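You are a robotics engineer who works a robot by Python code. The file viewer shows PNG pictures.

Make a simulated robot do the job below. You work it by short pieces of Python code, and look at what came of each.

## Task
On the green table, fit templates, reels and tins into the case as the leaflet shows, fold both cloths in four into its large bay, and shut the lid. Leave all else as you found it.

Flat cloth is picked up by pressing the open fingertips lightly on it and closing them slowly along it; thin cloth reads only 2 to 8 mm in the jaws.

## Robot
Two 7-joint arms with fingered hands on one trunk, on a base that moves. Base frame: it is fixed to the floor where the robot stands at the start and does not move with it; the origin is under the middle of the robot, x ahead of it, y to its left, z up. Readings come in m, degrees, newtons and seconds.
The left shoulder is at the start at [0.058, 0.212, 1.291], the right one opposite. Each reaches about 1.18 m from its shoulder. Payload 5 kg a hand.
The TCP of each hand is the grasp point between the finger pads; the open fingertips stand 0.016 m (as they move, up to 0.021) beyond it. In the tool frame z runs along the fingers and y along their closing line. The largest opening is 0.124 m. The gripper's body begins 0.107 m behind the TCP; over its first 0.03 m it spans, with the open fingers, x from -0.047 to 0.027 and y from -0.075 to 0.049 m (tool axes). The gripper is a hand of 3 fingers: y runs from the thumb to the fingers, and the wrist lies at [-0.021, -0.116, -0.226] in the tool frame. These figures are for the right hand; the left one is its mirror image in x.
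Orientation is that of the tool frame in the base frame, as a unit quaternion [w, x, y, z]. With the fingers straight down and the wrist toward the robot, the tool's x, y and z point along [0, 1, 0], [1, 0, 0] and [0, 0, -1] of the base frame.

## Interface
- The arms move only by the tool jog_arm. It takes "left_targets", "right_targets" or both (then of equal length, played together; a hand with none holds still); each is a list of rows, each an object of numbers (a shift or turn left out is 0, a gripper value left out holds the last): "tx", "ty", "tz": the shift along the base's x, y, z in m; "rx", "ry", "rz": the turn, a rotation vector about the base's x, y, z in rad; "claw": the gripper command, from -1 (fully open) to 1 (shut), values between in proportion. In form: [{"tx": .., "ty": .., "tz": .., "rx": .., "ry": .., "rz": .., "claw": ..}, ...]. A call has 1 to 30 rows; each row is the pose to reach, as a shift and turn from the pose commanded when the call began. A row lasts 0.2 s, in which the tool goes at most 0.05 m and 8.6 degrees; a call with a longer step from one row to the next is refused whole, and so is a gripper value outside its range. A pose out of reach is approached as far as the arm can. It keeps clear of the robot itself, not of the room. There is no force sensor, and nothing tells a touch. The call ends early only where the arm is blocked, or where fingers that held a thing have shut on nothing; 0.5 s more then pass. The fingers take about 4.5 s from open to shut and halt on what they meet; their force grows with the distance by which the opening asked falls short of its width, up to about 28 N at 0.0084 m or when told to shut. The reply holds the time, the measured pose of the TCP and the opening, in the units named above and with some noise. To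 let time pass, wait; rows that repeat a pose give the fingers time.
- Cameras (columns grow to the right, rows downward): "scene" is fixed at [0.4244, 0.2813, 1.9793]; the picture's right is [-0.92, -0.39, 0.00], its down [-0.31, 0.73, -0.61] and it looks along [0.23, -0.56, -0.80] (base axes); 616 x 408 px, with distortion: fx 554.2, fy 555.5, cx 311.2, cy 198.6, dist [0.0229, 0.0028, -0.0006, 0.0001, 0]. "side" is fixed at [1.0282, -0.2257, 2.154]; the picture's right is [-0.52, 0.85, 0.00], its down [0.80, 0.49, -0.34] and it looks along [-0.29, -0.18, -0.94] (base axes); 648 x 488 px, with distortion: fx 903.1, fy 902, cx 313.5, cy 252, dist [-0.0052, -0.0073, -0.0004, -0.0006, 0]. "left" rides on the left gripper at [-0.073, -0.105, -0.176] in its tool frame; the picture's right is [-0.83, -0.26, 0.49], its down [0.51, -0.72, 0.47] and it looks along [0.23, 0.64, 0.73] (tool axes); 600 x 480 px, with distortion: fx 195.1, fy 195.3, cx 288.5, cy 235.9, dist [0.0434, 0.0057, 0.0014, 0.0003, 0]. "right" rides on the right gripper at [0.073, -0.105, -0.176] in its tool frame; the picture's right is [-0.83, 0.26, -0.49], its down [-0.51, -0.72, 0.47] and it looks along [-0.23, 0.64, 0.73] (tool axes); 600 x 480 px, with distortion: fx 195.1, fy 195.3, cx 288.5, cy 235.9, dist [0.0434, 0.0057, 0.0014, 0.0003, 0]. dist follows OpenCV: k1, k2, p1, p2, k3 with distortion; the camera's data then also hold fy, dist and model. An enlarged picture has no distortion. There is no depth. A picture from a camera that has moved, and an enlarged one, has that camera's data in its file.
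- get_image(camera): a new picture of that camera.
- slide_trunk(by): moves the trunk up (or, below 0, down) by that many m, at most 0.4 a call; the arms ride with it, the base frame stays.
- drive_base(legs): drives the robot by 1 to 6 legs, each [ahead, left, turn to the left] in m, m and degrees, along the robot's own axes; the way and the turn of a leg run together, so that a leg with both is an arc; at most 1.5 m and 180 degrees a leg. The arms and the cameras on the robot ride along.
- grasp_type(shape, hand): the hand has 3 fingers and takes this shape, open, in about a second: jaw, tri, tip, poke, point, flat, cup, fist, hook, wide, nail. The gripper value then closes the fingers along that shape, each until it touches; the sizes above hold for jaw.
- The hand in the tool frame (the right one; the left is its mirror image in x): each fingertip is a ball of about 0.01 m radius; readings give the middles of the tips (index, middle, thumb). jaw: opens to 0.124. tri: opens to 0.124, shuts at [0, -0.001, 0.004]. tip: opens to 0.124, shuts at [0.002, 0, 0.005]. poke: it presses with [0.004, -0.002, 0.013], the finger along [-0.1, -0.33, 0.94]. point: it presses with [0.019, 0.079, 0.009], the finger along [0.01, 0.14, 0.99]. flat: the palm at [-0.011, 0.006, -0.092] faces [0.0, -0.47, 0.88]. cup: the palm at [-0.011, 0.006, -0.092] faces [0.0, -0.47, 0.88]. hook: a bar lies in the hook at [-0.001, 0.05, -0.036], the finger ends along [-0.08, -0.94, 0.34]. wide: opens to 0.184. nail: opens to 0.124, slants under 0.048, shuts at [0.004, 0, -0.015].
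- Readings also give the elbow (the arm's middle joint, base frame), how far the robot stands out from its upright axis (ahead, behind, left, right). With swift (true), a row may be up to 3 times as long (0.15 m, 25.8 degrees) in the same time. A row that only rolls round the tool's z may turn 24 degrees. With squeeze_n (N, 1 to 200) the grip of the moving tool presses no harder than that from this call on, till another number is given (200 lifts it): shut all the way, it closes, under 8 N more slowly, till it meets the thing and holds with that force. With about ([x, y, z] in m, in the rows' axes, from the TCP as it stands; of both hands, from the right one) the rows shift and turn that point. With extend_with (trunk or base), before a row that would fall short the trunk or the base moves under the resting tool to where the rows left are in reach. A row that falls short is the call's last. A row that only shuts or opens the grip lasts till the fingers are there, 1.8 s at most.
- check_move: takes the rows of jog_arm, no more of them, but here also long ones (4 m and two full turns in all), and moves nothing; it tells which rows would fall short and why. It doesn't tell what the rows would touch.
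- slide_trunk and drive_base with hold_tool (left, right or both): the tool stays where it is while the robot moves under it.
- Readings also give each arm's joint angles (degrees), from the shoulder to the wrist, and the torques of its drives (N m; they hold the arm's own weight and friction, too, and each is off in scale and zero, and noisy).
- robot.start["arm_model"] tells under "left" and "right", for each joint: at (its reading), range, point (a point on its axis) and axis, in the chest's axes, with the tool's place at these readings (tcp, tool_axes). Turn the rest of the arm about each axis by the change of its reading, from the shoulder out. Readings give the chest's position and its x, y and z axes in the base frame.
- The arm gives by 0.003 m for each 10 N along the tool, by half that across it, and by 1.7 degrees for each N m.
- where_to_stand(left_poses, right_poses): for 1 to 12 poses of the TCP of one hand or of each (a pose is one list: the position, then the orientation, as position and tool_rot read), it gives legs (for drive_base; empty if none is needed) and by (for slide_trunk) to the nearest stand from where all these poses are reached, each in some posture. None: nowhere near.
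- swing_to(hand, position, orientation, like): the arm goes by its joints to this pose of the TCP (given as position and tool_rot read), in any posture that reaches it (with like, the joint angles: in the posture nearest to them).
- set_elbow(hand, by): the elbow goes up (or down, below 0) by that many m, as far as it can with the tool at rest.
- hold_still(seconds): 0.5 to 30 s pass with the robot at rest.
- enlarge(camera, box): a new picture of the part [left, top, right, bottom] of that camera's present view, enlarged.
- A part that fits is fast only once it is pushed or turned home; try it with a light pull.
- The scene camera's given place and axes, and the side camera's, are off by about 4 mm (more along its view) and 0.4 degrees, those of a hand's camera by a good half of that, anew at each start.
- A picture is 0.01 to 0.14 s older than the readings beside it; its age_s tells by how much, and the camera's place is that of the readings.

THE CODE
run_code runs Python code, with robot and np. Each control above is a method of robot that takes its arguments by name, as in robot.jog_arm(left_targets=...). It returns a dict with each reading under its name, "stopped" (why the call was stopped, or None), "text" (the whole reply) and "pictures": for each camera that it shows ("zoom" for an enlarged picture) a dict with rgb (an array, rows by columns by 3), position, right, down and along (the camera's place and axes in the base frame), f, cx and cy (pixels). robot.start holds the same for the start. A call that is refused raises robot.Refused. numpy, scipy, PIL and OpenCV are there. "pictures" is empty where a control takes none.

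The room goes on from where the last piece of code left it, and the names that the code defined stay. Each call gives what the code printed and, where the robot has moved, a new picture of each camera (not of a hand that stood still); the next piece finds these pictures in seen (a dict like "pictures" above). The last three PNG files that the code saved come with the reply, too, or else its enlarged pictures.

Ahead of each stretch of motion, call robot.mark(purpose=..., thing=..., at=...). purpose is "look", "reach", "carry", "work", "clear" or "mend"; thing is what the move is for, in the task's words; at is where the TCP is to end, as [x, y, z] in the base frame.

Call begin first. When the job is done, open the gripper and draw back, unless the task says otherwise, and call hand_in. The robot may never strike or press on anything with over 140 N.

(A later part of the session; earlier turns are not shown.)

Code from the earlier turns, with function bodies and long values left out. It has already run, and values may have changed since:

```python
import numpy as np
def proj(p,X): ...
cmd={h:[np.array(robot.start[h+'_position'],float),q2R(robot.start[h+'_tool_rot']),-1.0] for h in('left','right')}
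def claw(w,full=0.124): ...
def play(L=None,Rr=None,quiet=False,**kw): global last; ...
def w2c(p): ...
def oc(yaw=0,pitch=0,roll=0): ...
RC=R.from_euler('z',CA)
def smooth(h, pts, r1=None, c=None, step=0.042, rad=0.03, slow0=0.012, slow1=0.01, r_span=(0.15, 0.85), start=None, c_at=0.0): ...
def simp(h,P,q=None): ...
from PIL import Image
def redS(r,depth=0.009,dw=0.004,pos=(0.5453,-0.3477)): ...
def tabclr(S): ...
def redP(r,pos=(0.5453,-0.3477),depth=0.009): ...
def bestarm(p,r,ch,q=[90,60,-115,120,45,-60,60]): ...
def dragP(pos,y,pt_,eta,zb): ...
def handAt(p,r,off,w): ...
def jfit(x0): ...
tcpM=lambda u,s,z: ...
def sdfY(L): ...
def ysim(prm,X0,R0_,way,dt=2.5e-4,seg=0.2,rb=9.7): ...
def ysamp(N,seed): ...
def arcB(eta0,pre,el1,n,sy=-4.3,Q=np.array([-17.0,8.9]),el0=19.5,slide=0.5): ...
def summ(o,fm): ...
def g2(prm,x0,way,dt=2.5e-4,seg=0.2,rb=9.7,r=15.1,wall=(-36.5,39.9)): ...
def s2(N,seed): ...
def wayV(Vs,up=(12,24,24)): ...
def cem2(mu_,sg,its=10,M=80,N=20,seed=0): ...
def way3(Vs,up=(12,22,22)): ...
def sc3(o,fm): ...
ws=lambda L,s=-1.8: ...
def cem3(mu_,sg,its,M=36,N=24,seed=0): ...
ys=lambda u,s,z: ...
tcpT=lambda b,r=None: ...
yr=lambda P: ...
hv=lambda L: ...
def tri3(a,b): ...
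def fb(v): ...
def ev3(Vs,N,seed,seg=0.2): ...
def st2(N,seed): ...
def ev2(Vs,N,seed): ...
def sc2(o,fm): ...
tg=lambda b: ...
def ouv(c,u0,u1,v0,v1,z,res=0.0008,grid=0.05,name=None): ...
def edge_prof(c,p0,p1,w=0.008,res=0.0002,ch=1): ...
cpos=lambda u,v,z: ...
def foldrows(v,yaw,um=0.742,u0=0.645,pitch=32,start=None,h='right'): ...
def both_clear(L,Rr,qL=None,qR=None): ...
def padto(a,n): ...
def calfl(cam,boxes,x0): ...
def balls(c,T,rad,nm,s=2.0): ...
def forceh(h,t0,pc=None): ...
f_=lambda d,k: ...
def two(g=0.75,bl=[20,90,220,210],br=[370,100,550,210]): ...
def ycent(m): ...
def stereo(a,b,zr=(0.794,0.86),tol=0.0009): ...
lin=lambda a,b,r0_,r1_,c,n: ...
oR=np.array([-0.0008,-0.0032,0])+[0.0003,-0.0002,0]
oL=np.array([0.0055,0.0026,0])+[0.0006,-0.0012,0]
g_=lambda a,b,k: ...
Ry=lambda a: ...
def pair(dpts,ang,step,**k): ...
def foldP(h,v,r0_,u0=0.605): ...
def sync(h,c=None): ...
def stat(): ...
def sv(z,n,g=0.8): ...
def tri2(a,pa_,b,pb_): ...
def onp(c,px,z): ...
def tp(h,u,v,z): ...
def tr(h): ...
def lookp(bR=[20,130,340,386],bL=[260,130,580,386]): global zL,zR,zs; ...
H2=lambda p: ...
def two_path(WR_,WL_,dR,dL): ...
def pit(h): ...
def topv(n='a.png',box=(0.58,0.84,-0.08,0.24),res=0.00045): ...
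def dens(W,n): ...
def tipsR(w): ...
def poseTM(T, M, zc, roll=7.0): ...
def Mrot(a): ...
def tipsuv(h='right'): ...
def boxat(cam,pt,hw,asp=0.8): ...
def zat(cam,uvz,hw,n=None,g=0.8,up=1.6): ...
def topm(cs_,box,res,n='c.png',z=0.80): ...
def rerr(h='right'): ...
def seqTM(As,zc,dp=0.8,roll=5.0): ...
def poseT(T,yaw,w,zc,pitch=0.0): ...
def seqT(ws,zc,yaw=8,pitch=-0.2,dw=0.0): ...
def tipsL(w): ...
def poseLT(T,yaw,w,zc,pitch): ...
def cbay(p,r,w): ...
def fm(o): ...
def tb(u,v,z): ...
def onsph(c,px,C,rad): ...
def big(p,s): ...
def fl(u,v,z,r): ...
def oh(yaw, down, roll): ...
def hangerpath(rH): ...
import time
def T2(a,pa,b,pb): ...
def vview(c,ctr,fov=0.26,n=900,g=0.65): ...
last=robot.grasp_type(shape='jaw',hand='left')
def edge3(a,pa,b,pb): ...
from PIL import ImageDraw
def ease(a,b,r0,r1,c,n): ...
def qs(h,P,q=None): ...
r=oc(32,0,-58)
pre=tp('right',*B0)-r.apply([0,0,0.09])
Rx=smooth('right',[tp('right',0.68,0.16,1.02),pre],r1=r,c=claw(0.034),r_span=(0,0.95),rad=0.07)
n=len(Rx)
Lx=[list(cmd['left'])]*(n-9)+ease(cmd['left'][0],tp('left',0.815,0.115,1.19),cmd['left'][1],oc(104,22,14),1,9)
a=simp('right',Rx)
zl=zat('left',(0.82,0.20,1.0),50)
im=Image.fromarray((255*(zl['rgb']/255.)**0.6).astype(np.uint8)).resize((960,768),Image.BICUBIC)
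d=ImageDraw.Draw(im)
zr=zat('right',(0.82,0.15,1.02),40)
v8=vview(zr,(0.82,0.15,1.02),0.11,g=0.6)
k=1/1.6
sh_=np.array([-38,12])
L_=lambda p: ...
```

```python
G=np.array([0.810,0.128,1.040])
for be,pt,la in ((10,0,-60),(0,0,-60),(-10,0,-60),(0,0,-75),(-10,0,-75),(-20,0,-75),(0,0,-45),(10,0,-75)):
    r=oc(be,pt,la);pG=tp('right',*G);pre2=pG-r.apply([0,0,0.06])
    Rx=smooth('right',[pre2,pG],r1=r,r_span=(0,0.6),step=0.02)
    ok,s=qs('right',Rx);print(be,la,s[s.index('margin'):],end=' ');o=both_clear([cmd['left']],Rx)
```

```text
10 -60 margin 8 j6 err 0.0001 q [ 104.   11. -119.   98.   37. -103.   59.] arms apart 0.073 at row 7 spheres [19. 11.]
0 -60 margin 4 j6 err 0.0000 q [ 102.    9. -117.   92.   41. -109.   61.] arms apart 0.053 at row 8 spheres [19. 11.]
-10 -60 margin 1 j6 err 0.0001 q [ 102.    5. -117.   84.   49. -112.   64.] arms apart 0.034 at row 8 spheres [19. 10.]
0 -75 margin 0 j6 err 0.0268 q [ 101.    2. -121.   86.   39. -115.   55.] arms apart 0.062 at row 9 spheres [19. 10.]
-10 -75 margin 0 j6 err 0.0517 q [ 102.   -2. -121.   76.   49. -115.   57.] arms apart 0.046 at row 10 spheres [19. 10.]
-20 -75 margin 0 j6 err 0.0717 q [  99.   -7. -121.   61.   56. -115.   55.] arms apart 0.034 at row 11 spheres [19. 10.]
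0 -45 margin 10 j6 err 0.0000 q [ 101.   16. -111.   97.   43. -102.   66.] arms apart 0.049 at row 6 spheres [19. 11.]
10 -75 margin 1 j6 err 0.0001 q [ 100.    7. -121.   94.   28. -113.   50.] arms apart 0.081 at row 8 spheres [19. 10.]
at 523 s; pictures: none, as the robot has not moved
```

```python
G=np.array([0.811,0.130,1.044]);r=oc(0,0,-57)
pG=tp('right',*G)-r.apply([0,0,0.004]);pre2=pG-r.apply([0,0,0.06])
Rx=smooth('right',[pre2,pG],r1=r,r_span=(0,0.6),step=0.018,slow0=0.008,slow1=0.005)
a=simp('right',Rx);both_clear([cmd['left']],Rx)
if a:
    robot.mark(purpose='mend',thing='pink cloth',at=[float(x) for x in pG])
    play(None,Rx)
    time.sleep(0.6);print(tipsuv('right'))
    zl=zat('left',(0.815,0.13,1.04),40,'a.png',g=0.6)
    zr=zat('right',(0.815,0.13,1.04),50)
    v8=vview(zr,(0.815,0.13,1.04),0.13,g=0.6);Image.fromarray(v8['rgb']).save('b.png')
```

```text
sim right clear [0.478 0.204 0.532 0.281] at [10 10 10  0] of 11 margin 4 j6 err 0.0001 q [ 102.    9. -115.   92.   42. -108.   61.]
arms apart 0.050 at row 8 spheres [19. 11.]
right pos [0.801  0.1867 1.0476] err [-0.0005 -0.0007  0.0014] rot err [0.2 0.2 0.1] open 0.0336 elbow [0.585, -0.038, 1.37] q [102.3, 9.8, -114.6, 92.9, 41.9, -108.0, 61.2]
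t 525.7 stopped None
[[0.8377 0.1328 1.0383]
 [0.8365 0.1192 1.0587]
 [0.7815 0.129  1.0463]]
at 527 s; pictures: scene, right, side, a.png, b.png
```

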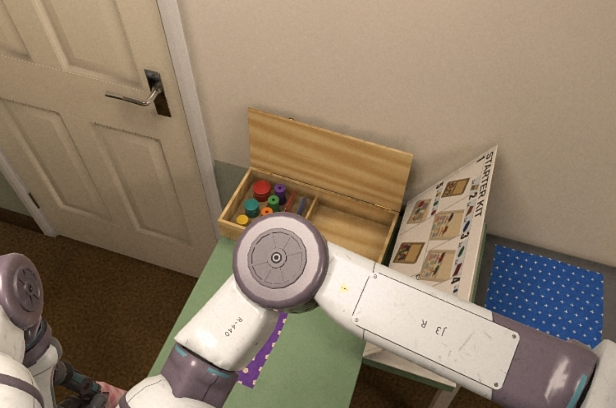

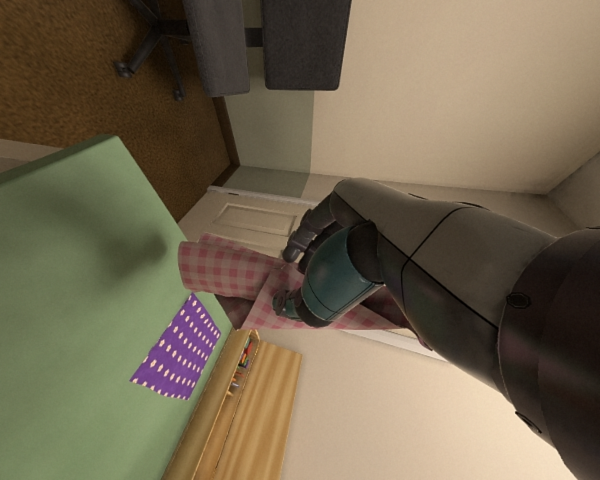

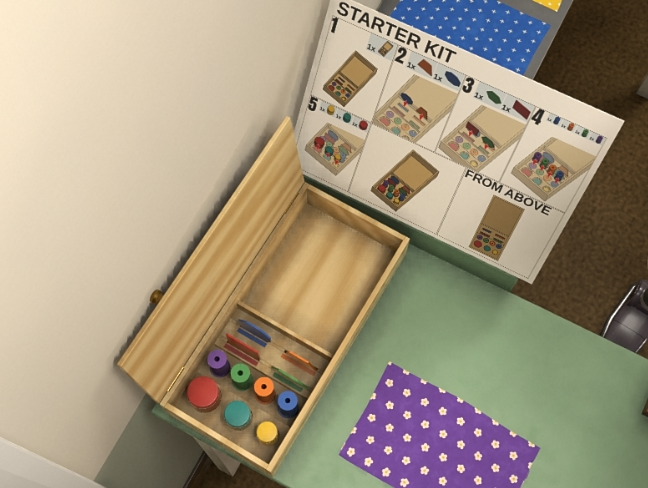

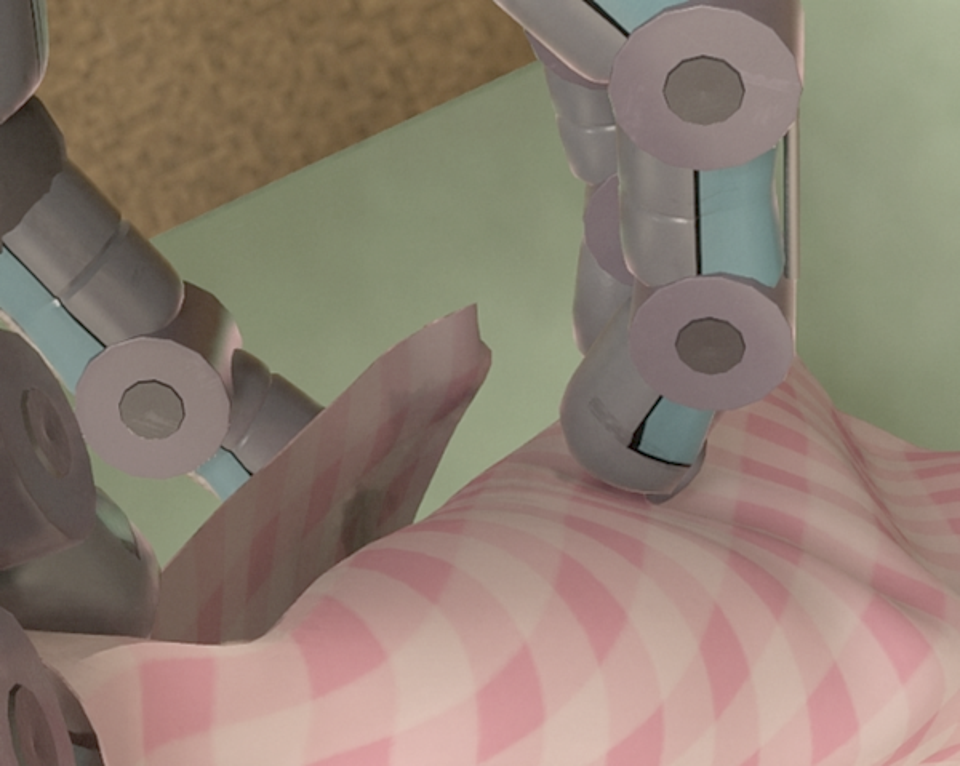

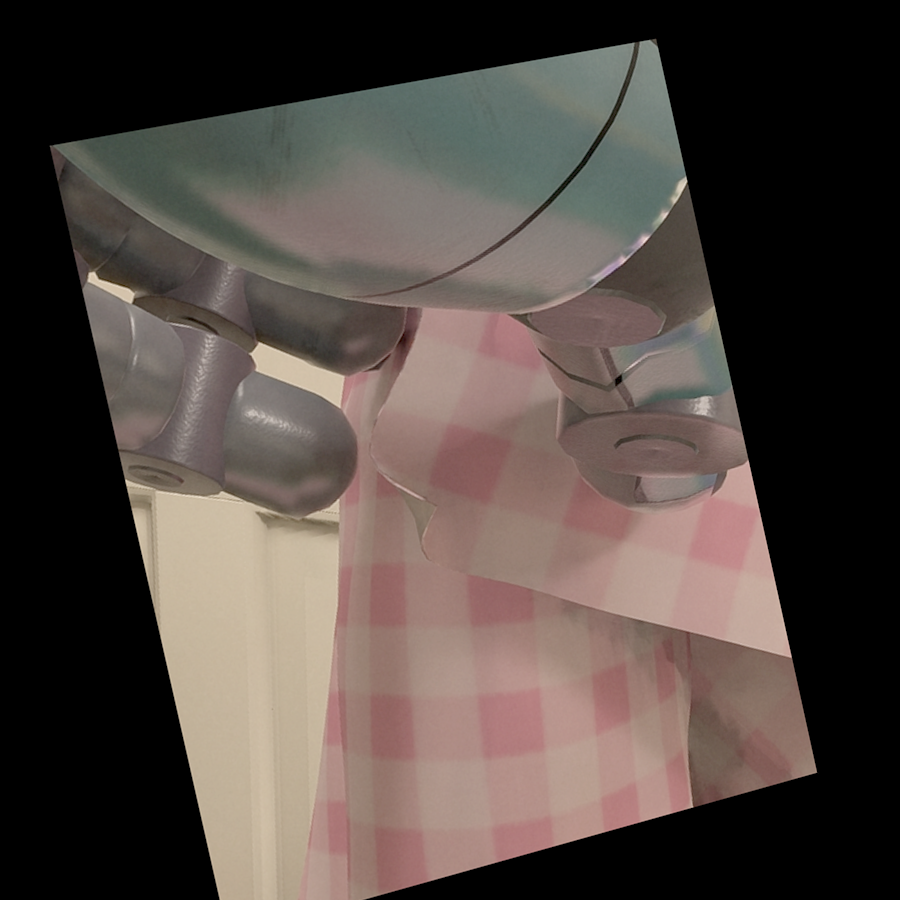

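```python
p1=cmd['right'][0]+RC.apply([-0.004,-0.001,0.0])
robot.mark(purpose='mend',thing='pink cloth',at=[float(x) for x in p1])
play(None,[[p1,cmd['right'][1],1],[p1,cmd['right'][1],1]],squeeze_n=15)
print(last['right_fingertips'],last['right_opening'])
time.sleep(0.3)
zl=zat('left',(0.815,0.13,1.04),40,'a.png',g=0.6)
zr=zat('right',(0.815,0.13,1.04),50)
v8=vview(zr,(0.815,0.13,1.04),0.13,g=0.6);Image.fromarray(v8['rgb']).save('b.png')
```

```text
right pos [0.7978 0.1855 1.0475] err [ 0.0002 -0.0007  0.0013] rot err [ 0.2  0.2 -0. ] open 0.0185 elbow [0.5849, -0.0398, 1.3699] q [102.3, 10.1, -114.6, 93.5, 41.9, -108.3, 61.5]
t 528.3 stopped None
[[0.0087, 0.0196, 0.0045], [-0.0158, 0.0157, 0.0045], [0.0, -0.0192, 0.004]] 0.0185
at 530 s; pictures: scene, right, side, a.png, b.png
```

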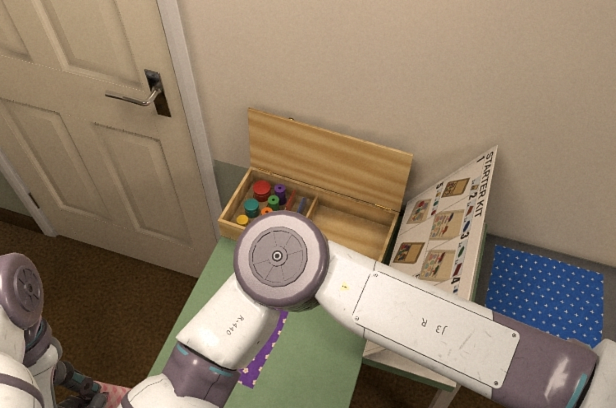

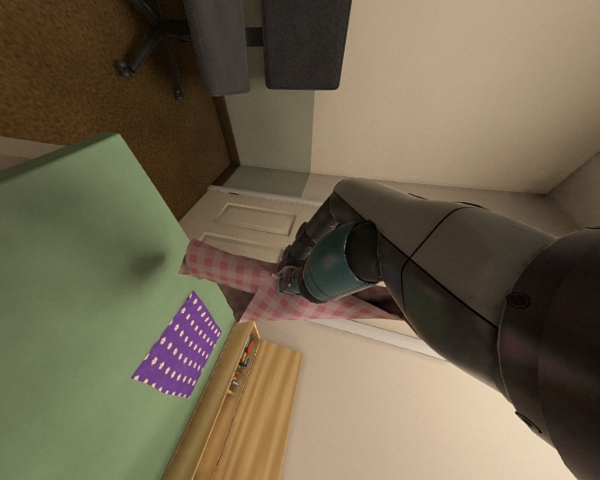

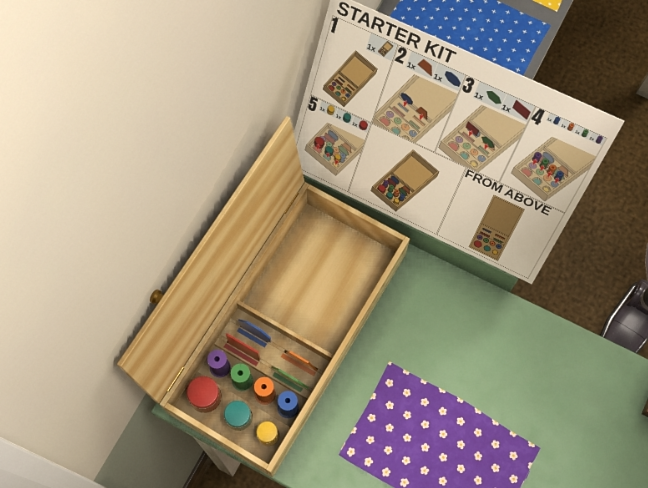

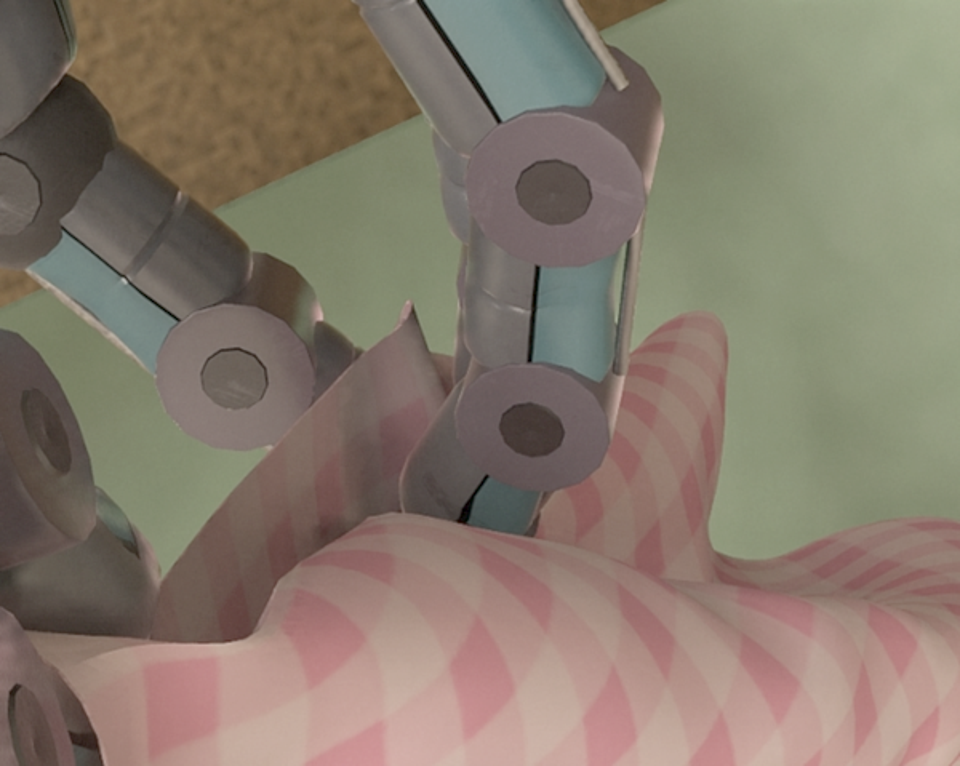

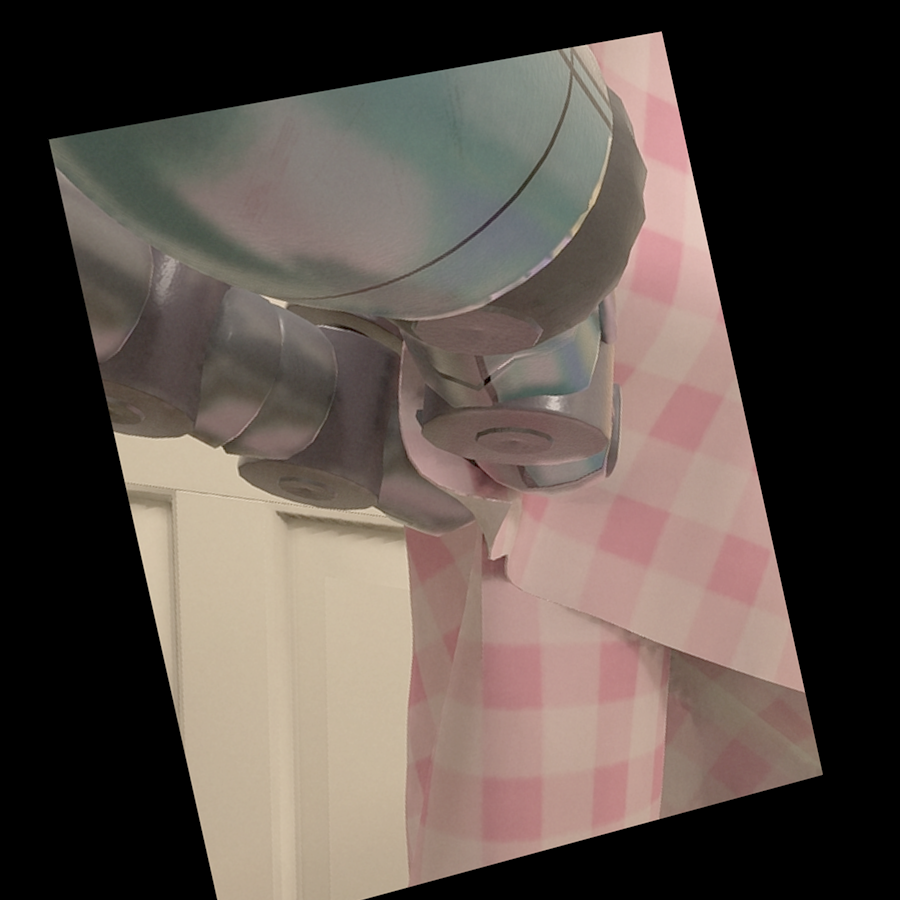

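```python
n=10
L1=ease(cmd['left'][0],tp('left',0.85,0.15,1.165),cmd['left'][1],oc(50,5,0),1,n)
R1=ease(cmd['right'][0],tp('right',0.74,0.165,1.05),cmd['right'][1],oc(42,0,-45),1,n)
print([round(float(np.linalg.norm(a[0]+oL-b[0]-oR)),3) for a,b in zip(L1,R1)])
a=simp('left',L1);b=simp('right',R1);both_clear(L1,R1)
if a and b:
    robot.mark(purpose='mend',thing='pink cloth',at=[float(x) for x in R1[-1][0]])
    play(L1,R1,squeeze_n=15)
    time.sleep(0.6);print(last['right_fingertips'])
    zl=zat('left',(0.80,0.15,1.05),80,'a.png',g=0.6)
    zr=zat('right',(0.80,0.15,1.05),130)
    v8=vview(zr,(0.80,0.15,1.05),0.30,g=0.6);Image.fromarray(v8['rgb']).save('b.png')
```

```text
[0.144, 0.142, 0.142, 0.142, 0.143, 0.146, 0.149, 0.153, 0.157, 0.16]
sim left clear [0.652 0.536 0.694 0.492] at [9 9 9 9] of 10 margin 13 j6 err 0.0000 q [ 120.   14. -113.   87.   83.  -91.  124.]
sim right clear [0.347 0.192 0.449 0.293] at [9 9 9 0] of 10 margin 8 j6 err 0.0000 q [ 108.   26. -118.  122.   26.  -79.   53.]
arms apart 0.064 at row 0 spheres [19. 11.]
left pos [0.8326 0.2017 1.1652] err [-0.0002  0.      0.0002] rot err [ 0.4  0.3 -0.3] open 0.0 elbow [0.5581, 0.5149, 1.5121] q [119.6, 13.7, -113.1, 87.1, 83.5, -91.2, 123.5]
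right pos [0.729  0.2134 1.0515] err [ 0.0003 -0.0011  0.0015] rot err [-0.1  0.2 -0.2] open 0.0 elbow [0.5509, -0.168, 1.417] q [108.7, 25.7, -118.3, 122.0, 26.6, -78.9, 53.7]
t 533.2 stopped None
[[0.0077, 0.0062, 0.0052], [-0.0153, 0.0039, 0.0054], [-0.0002, -0.0078, 0.0036]]
at 536 s; pictures: scene, right, left, side, a.png, b.png
```

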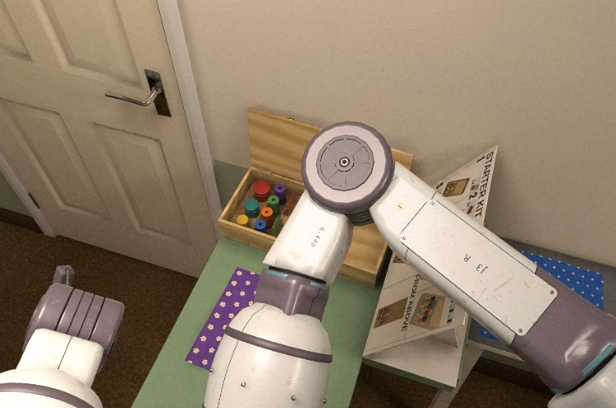

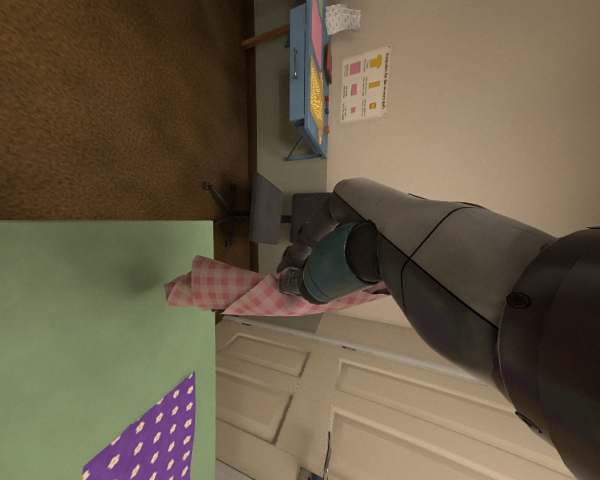

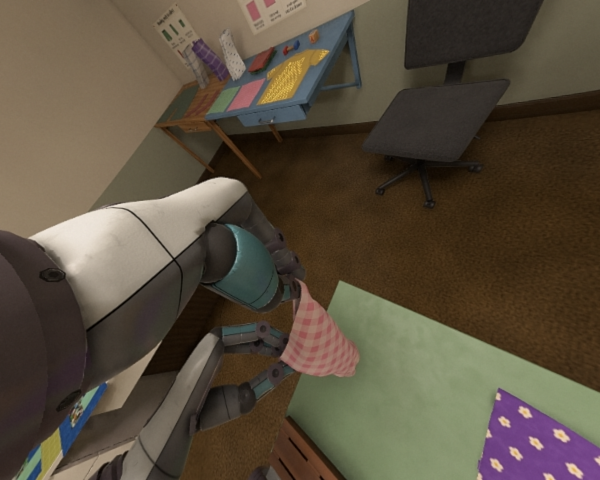

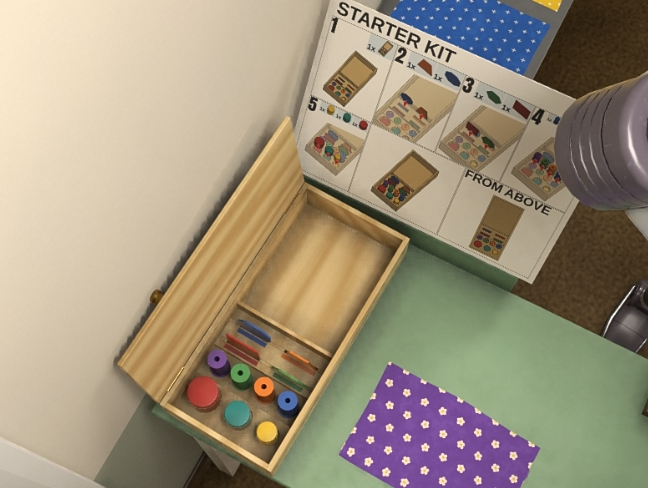

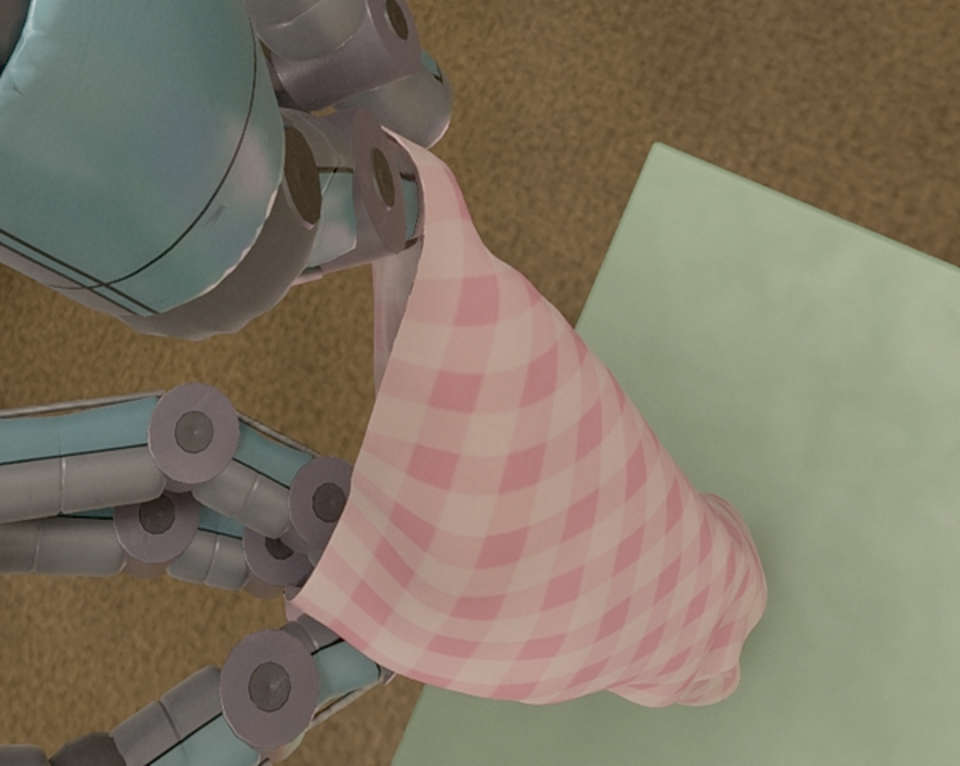

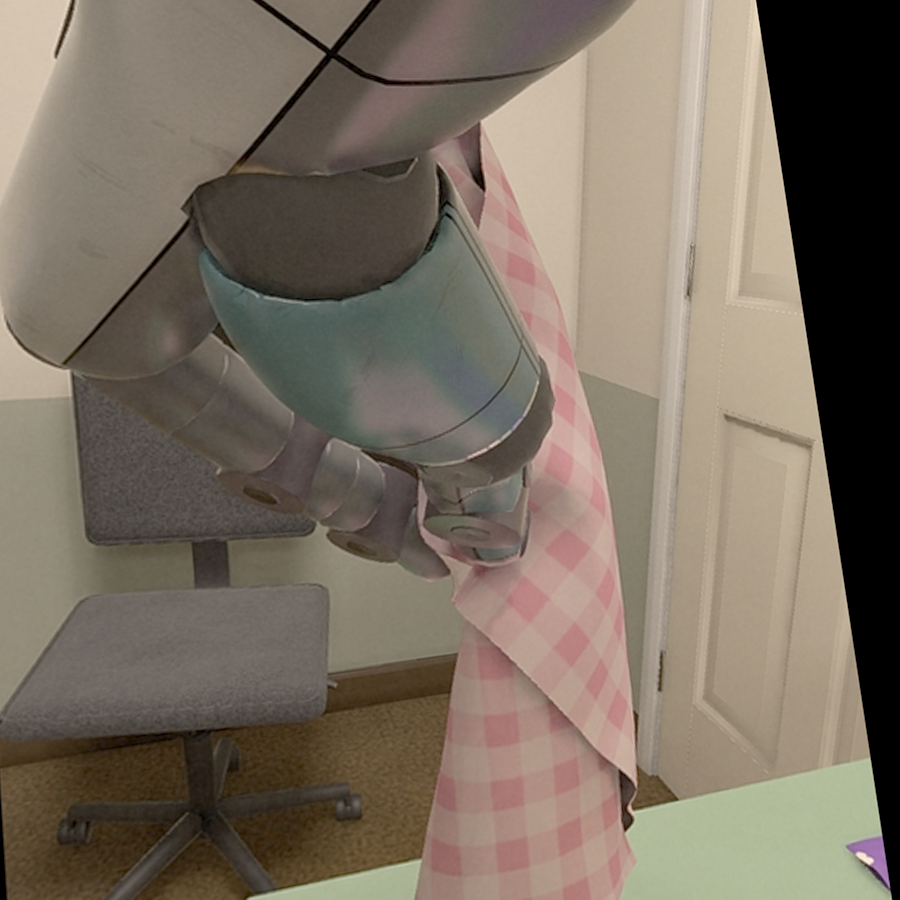

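```python
zl=zat('left',(0.765,0.165,1.07),38,'a.png',g=0.55)
zl2=zat('left',(0.84,0.15,1.15),38,'b.png',g=0.6)
zr=zat('right',(0.80,0.15,0.93),70)
v8=vview(zr,(0.80,0.15,0.94),0.24,g=0.6);Image.fromarray(v8['rgb']).save('c.png')
print(w2c(np.array(zl['position'])),w2c(np.array(zr['position'])))
print(last['left_fingertips']);rerr('left');rerr('right')
```

```text
[0.8481 0.0365 1.3482] [0.5446 0.2277 1.1229]
[[-0.0102, 0.0003, 0.0037], [0.0146, 0.0003, 0.0041], [0.0019, -0.0122, 0.0037]]
left rot err tool axes [-0.14  0.47  0.23] pos err [-0.0002  0.      0.0002]
right rot err tool axes [0.23 0.07 0.03] pos err [ 0.0003 -0.0011  0.0015]
at 542 s; pictures: a.png, b.png, c.png
```

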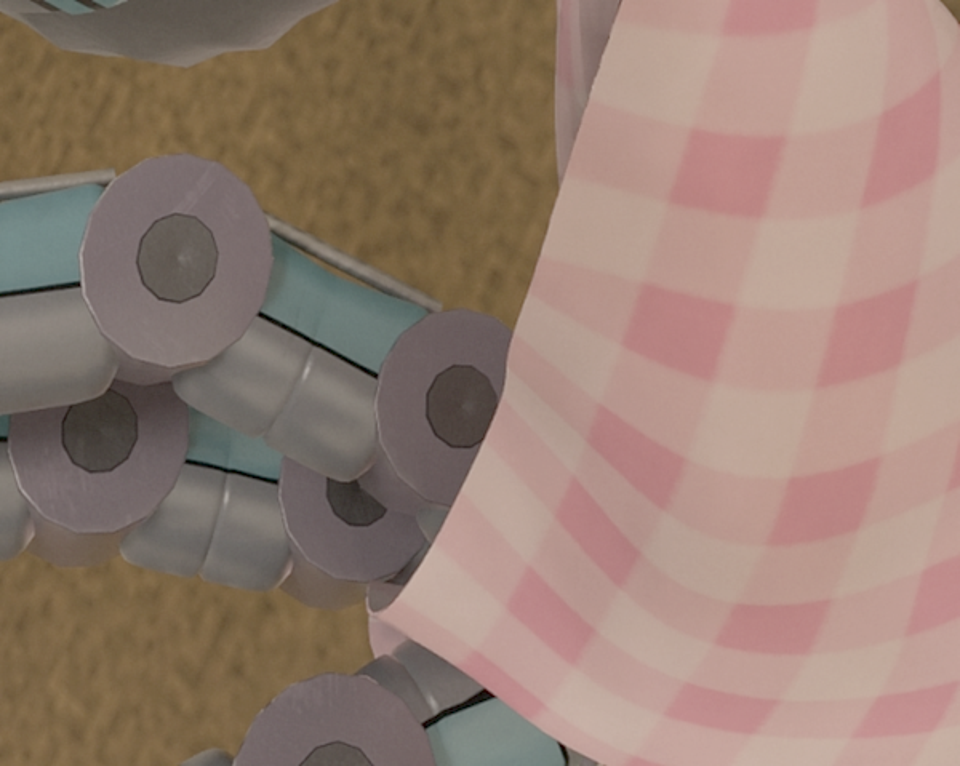

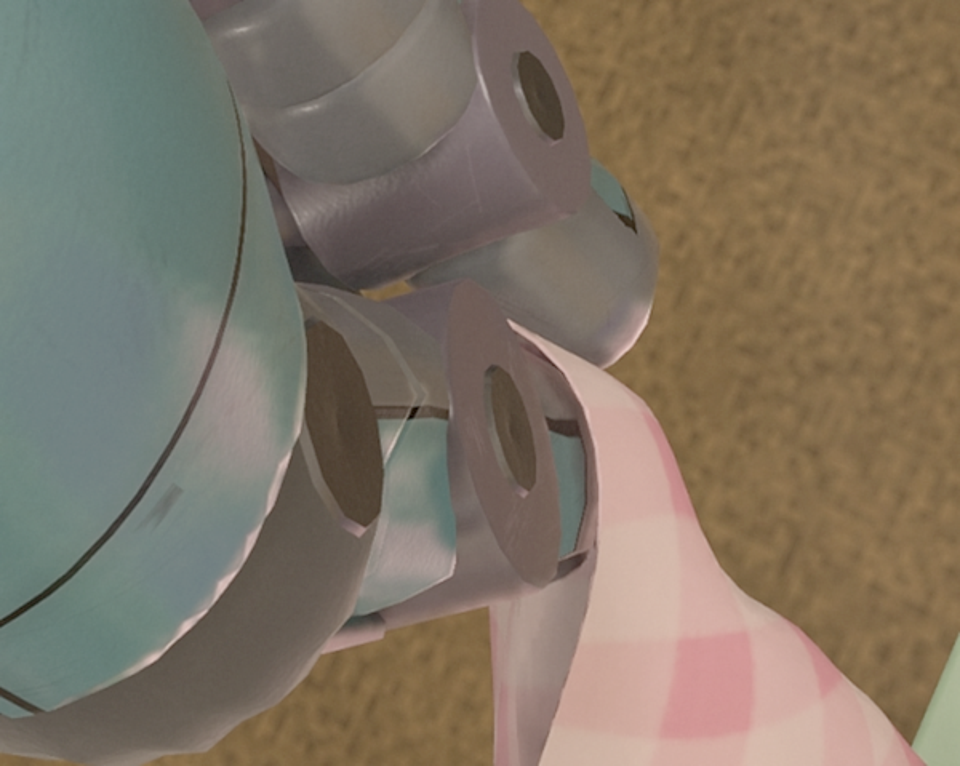

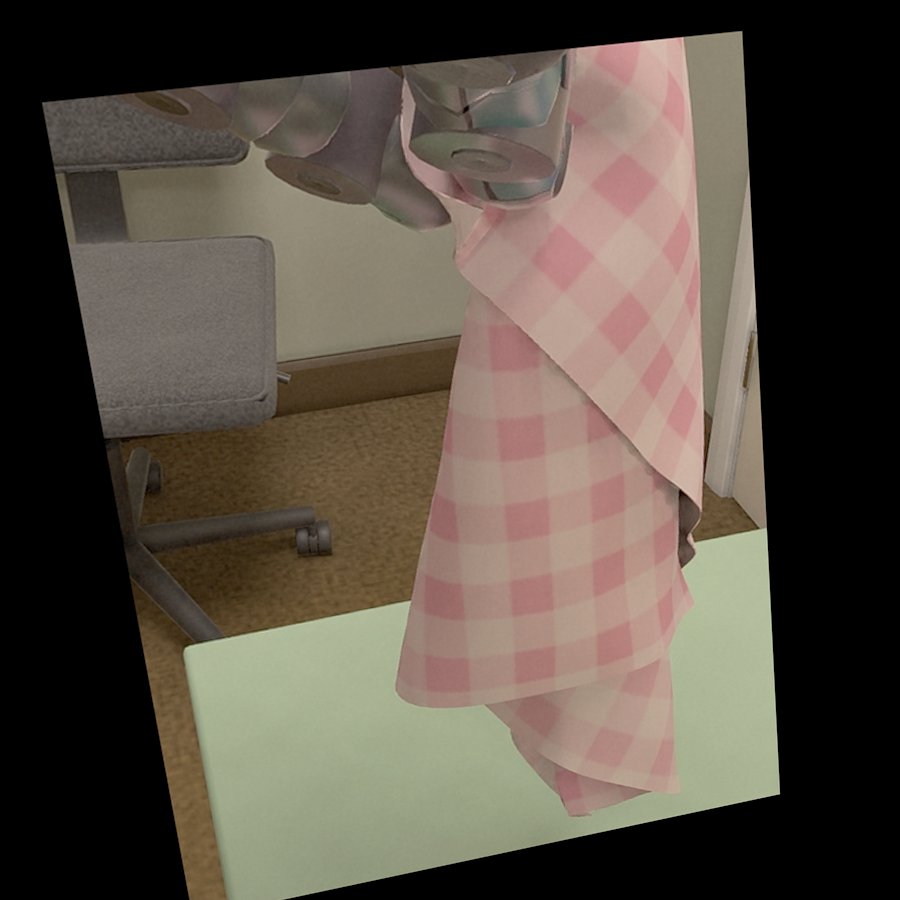

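```python
n=12
L1=ease(cmd['left'][0],tp('left',0.865,0.17,1.14),cmd['left'][1],oc(-25,22,0),1,n)
R1=ease(cmd['right'][0],tp('right',0.74,0.17,1.06),cmd['right'][1],oc(72,0,-35),1,n)
print([round(float(np.linalg.norm(a[0]+oL-b[0]-oR)),3) for a,b in zip(L1,R1)])
a=simp('left',L1);b=simp('right',R1);o=both_clear(L1,R1)
if a and b and o[:,0].min()>0.03:
    robot.mark(purpose='mend',thing='pink cloth',at=[float(x) for x in L1[-1][0]])
    play(L1,R1,squeeze_n=15)
    time.sleep(0.8);print(last['right_fingertips'])
    zl=zat('left',(0.80,0.17,1.04),90,'a.png',g=0.6)
    zr=zat('right',(0.80,0.17,1.02),130)
    v8=vview(zr,(0.80,0.17,1.02),0.32,g=0.6);Image.fromarray(v8['rgb']).save('b.png')
```

```text
[0.159, 0.158, 0.157, 0.155, 0.154, 0.153, 0.152, 0.151, 0.15, 0.149, 0.149, 0.148]
sim left clear [0.654 0.54  0.696 0.476] at [ 0  0  0 11] of 12 margin 26 j6 err 0.0000 q [ 111.   23. -105.   81.   93.  -70.   36.]
sim right clear [0.263 0.194 0.411 0.328] at [11  1 11  0] of 12 margin 20 j4 err 0.0000 q [ 114.   38. -121.  122.   33.  -40.   30.]
arms apart 0.119 at row 0 spheres [14. 11.]
left pos [0.8466 0.2222 1.141 ] err [ 0.0001 -0.0004  0.001 ] rot err [-0.  -0.3 -0.1] open 0.0 elbow [0.5541, 0.5921, 1.4452] q [111.1, 23.3, -104.0, 80.8, 92.6, -69.8, 36.0]
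right pos [0.7279 0.2182 1.0615] err [-0.0005 -0.0013  0.0015] rot err [ 0.1 -0.2 -0.1] open 0.0 elbow [0.499, -0.2539, 1.451] q [114.9, 37.2, -122.3, 122.0, 31.6, -39.1, 32.0]
t 545.3 stopped None
[[0.0081, 0.0048, 0.0052], [-0.0153, 0.0039, 0.0054], [-0.0013, -0.0085, 0.0039]]
at 548 s; pictures: scene, right, left, side, a.png, b.png
```

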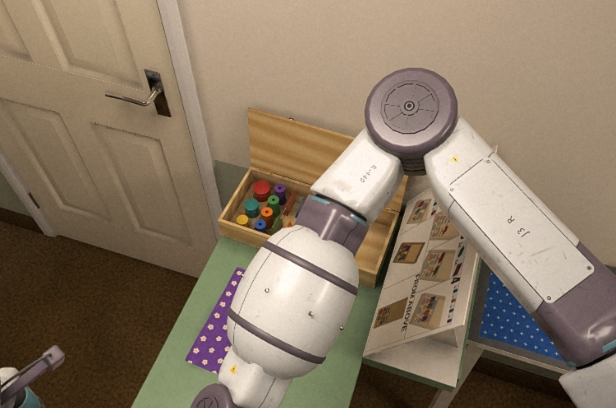

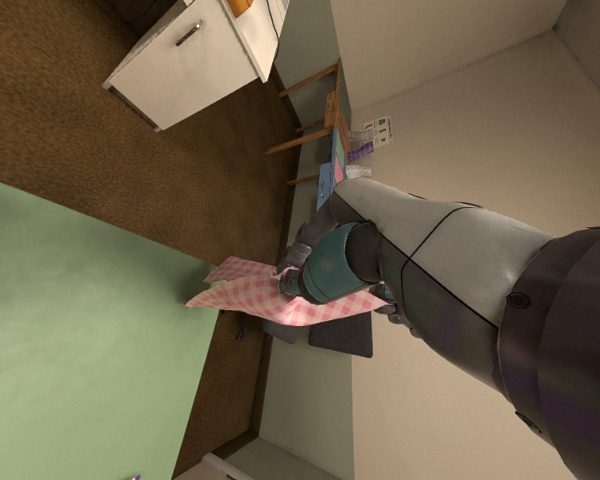

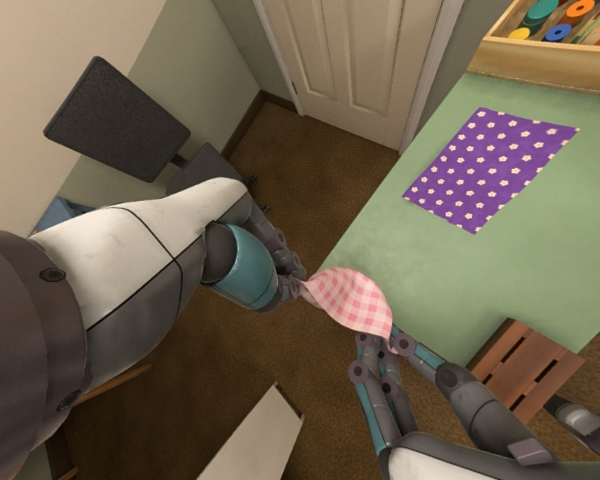

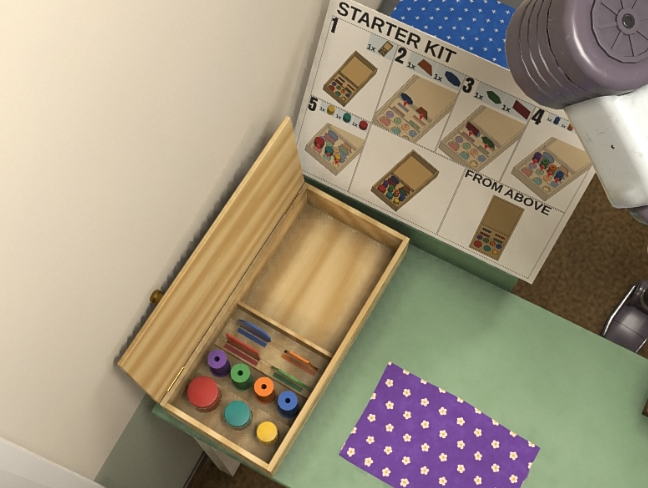

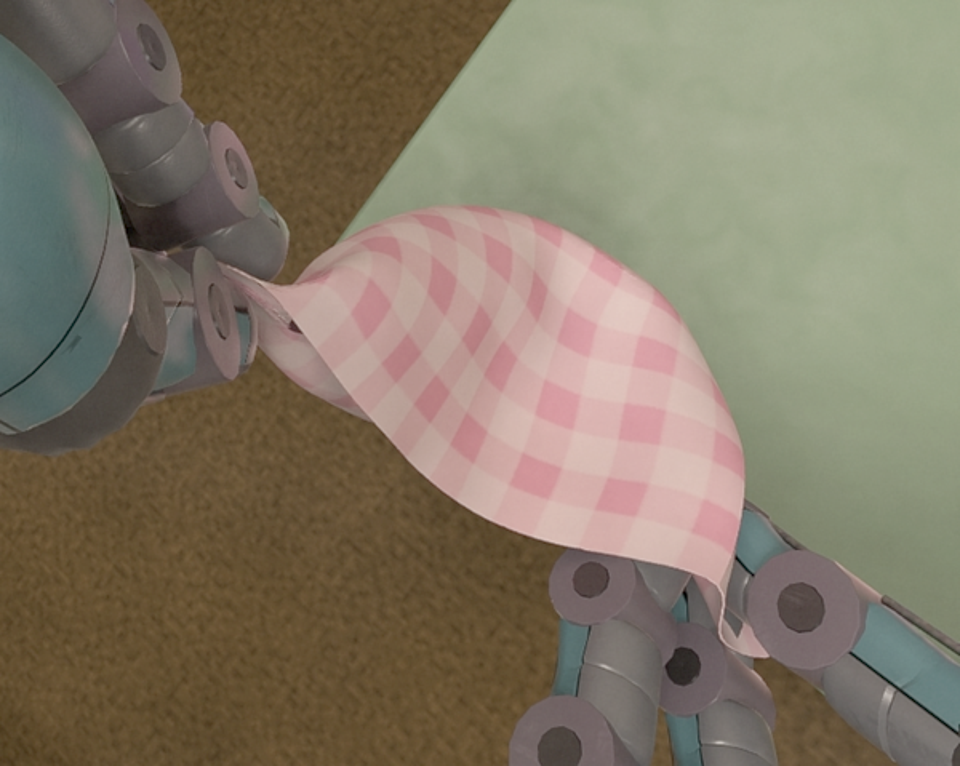

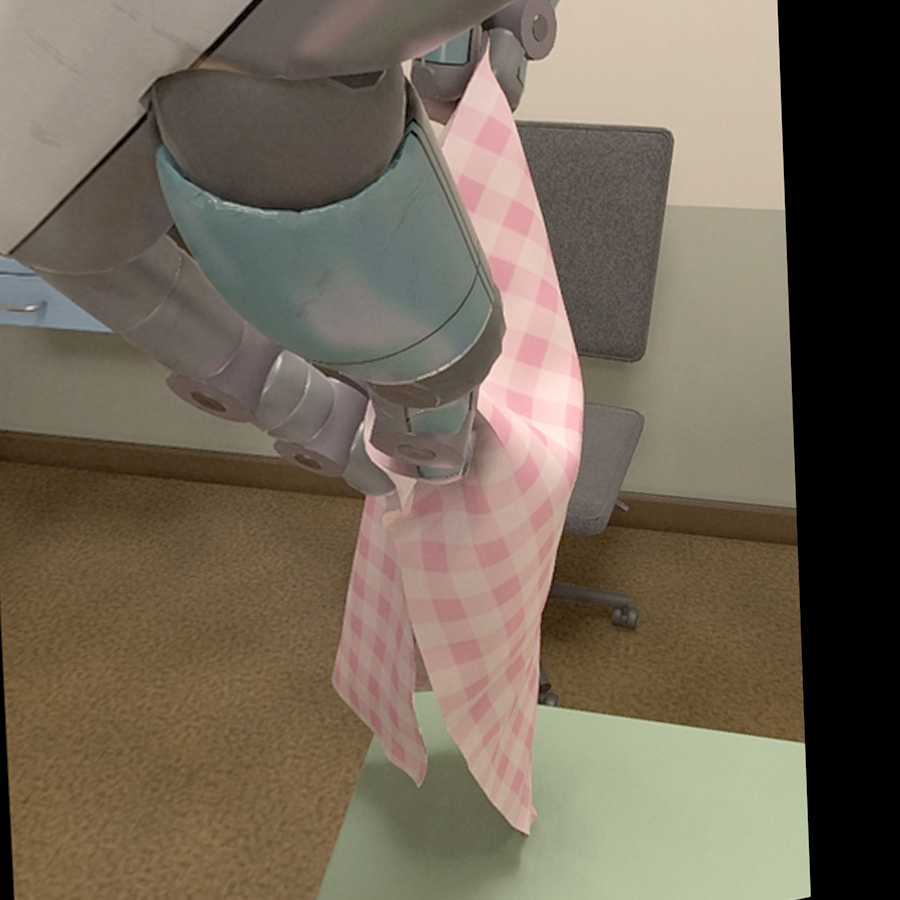

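```python
n=12
L1=ease(cmd['left'][0],tp('left',0.84,0.27,1.12),cmd['left'][1],oc(-90,10,0),1,n)
R1=ease(cmd['right'][0],tp('right',0.645,0.27,1.12),cmd['right'][1],oc(90,0,0),1,n)
print([round(float(np.linalg.norm(a[0]+oL-b[0]-oR)),3) for a,b in zip(L1,R1)])
a=simp('left',L1);b=simp('right',R1);o=both_clear(L1,R1)
if a and b and o[:,0].min()>0.03:
    robot.mark(purpose='mend',thing='pink cloth',at=[float(x) for x in L1[-1][0]])
    play(L1,R1,squeeze_n=15)
    time.sleep(1.0)
    zl=zat('left',(0.74,0.27,1.03),120)
    v9=vview(zl,(0.74,0.27,1.03),0.36,g=0.6);Image.fromarray(v9['rgb']).save('a.png')
    zr=zat('right',(0.74,0.27,1.03),130)
    v8=vview(zr,(0.74,0.27,1.03),0.36,g=0.6);Image.fromarray(v8['rgb']).save('b.png')
```

```text
[0.149, 0.151, 0.153, 0.156, 0.16, 0.165, 0.17, 0.176, 0.182, 0.187, 0.191, 0.195]
sim left clear [0.745 0.582 0.763 0.468] at [0 0 0 9] of 12 margin 43 j3 err 0.0000 q [101.  38. -92.  85. 109. -68. -43.]
sim right clear [0.267 0.202 0.423 0.365] at [0 0 0 0] of 12 margin 22 j4 err 0.0001 q [ 116.   31. -112.  111.  115.  -38.  -27.]
arms apart 0.082 at row 9 spheres [20. 19.]
left pos [0.8147 0.3209 1.1211] err [-0.0006  0.0001  0.0011] rot err [-0.2 -0.2  0.2] open 0.0 elbow [0.507, 0.7, 1.3731] q [100.9, 37.9, -91.9, 85.6, 108.6, -67.7, -42.3]
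right pos [0.6263 0.3133 1.1208] err [-0.001  -0.0001  0.0008] rot err [ 0.2  0.  -0.2] open 0.0 elbow [0.5221, -0.2028, 1.4779] q [116.8, 30.5, -113.0, 111.3, 115.9, -37.0, -27.4]
t 551.2 stopped None
at 552 s; pictures: scene, right, left, side, a.png, b.png
```

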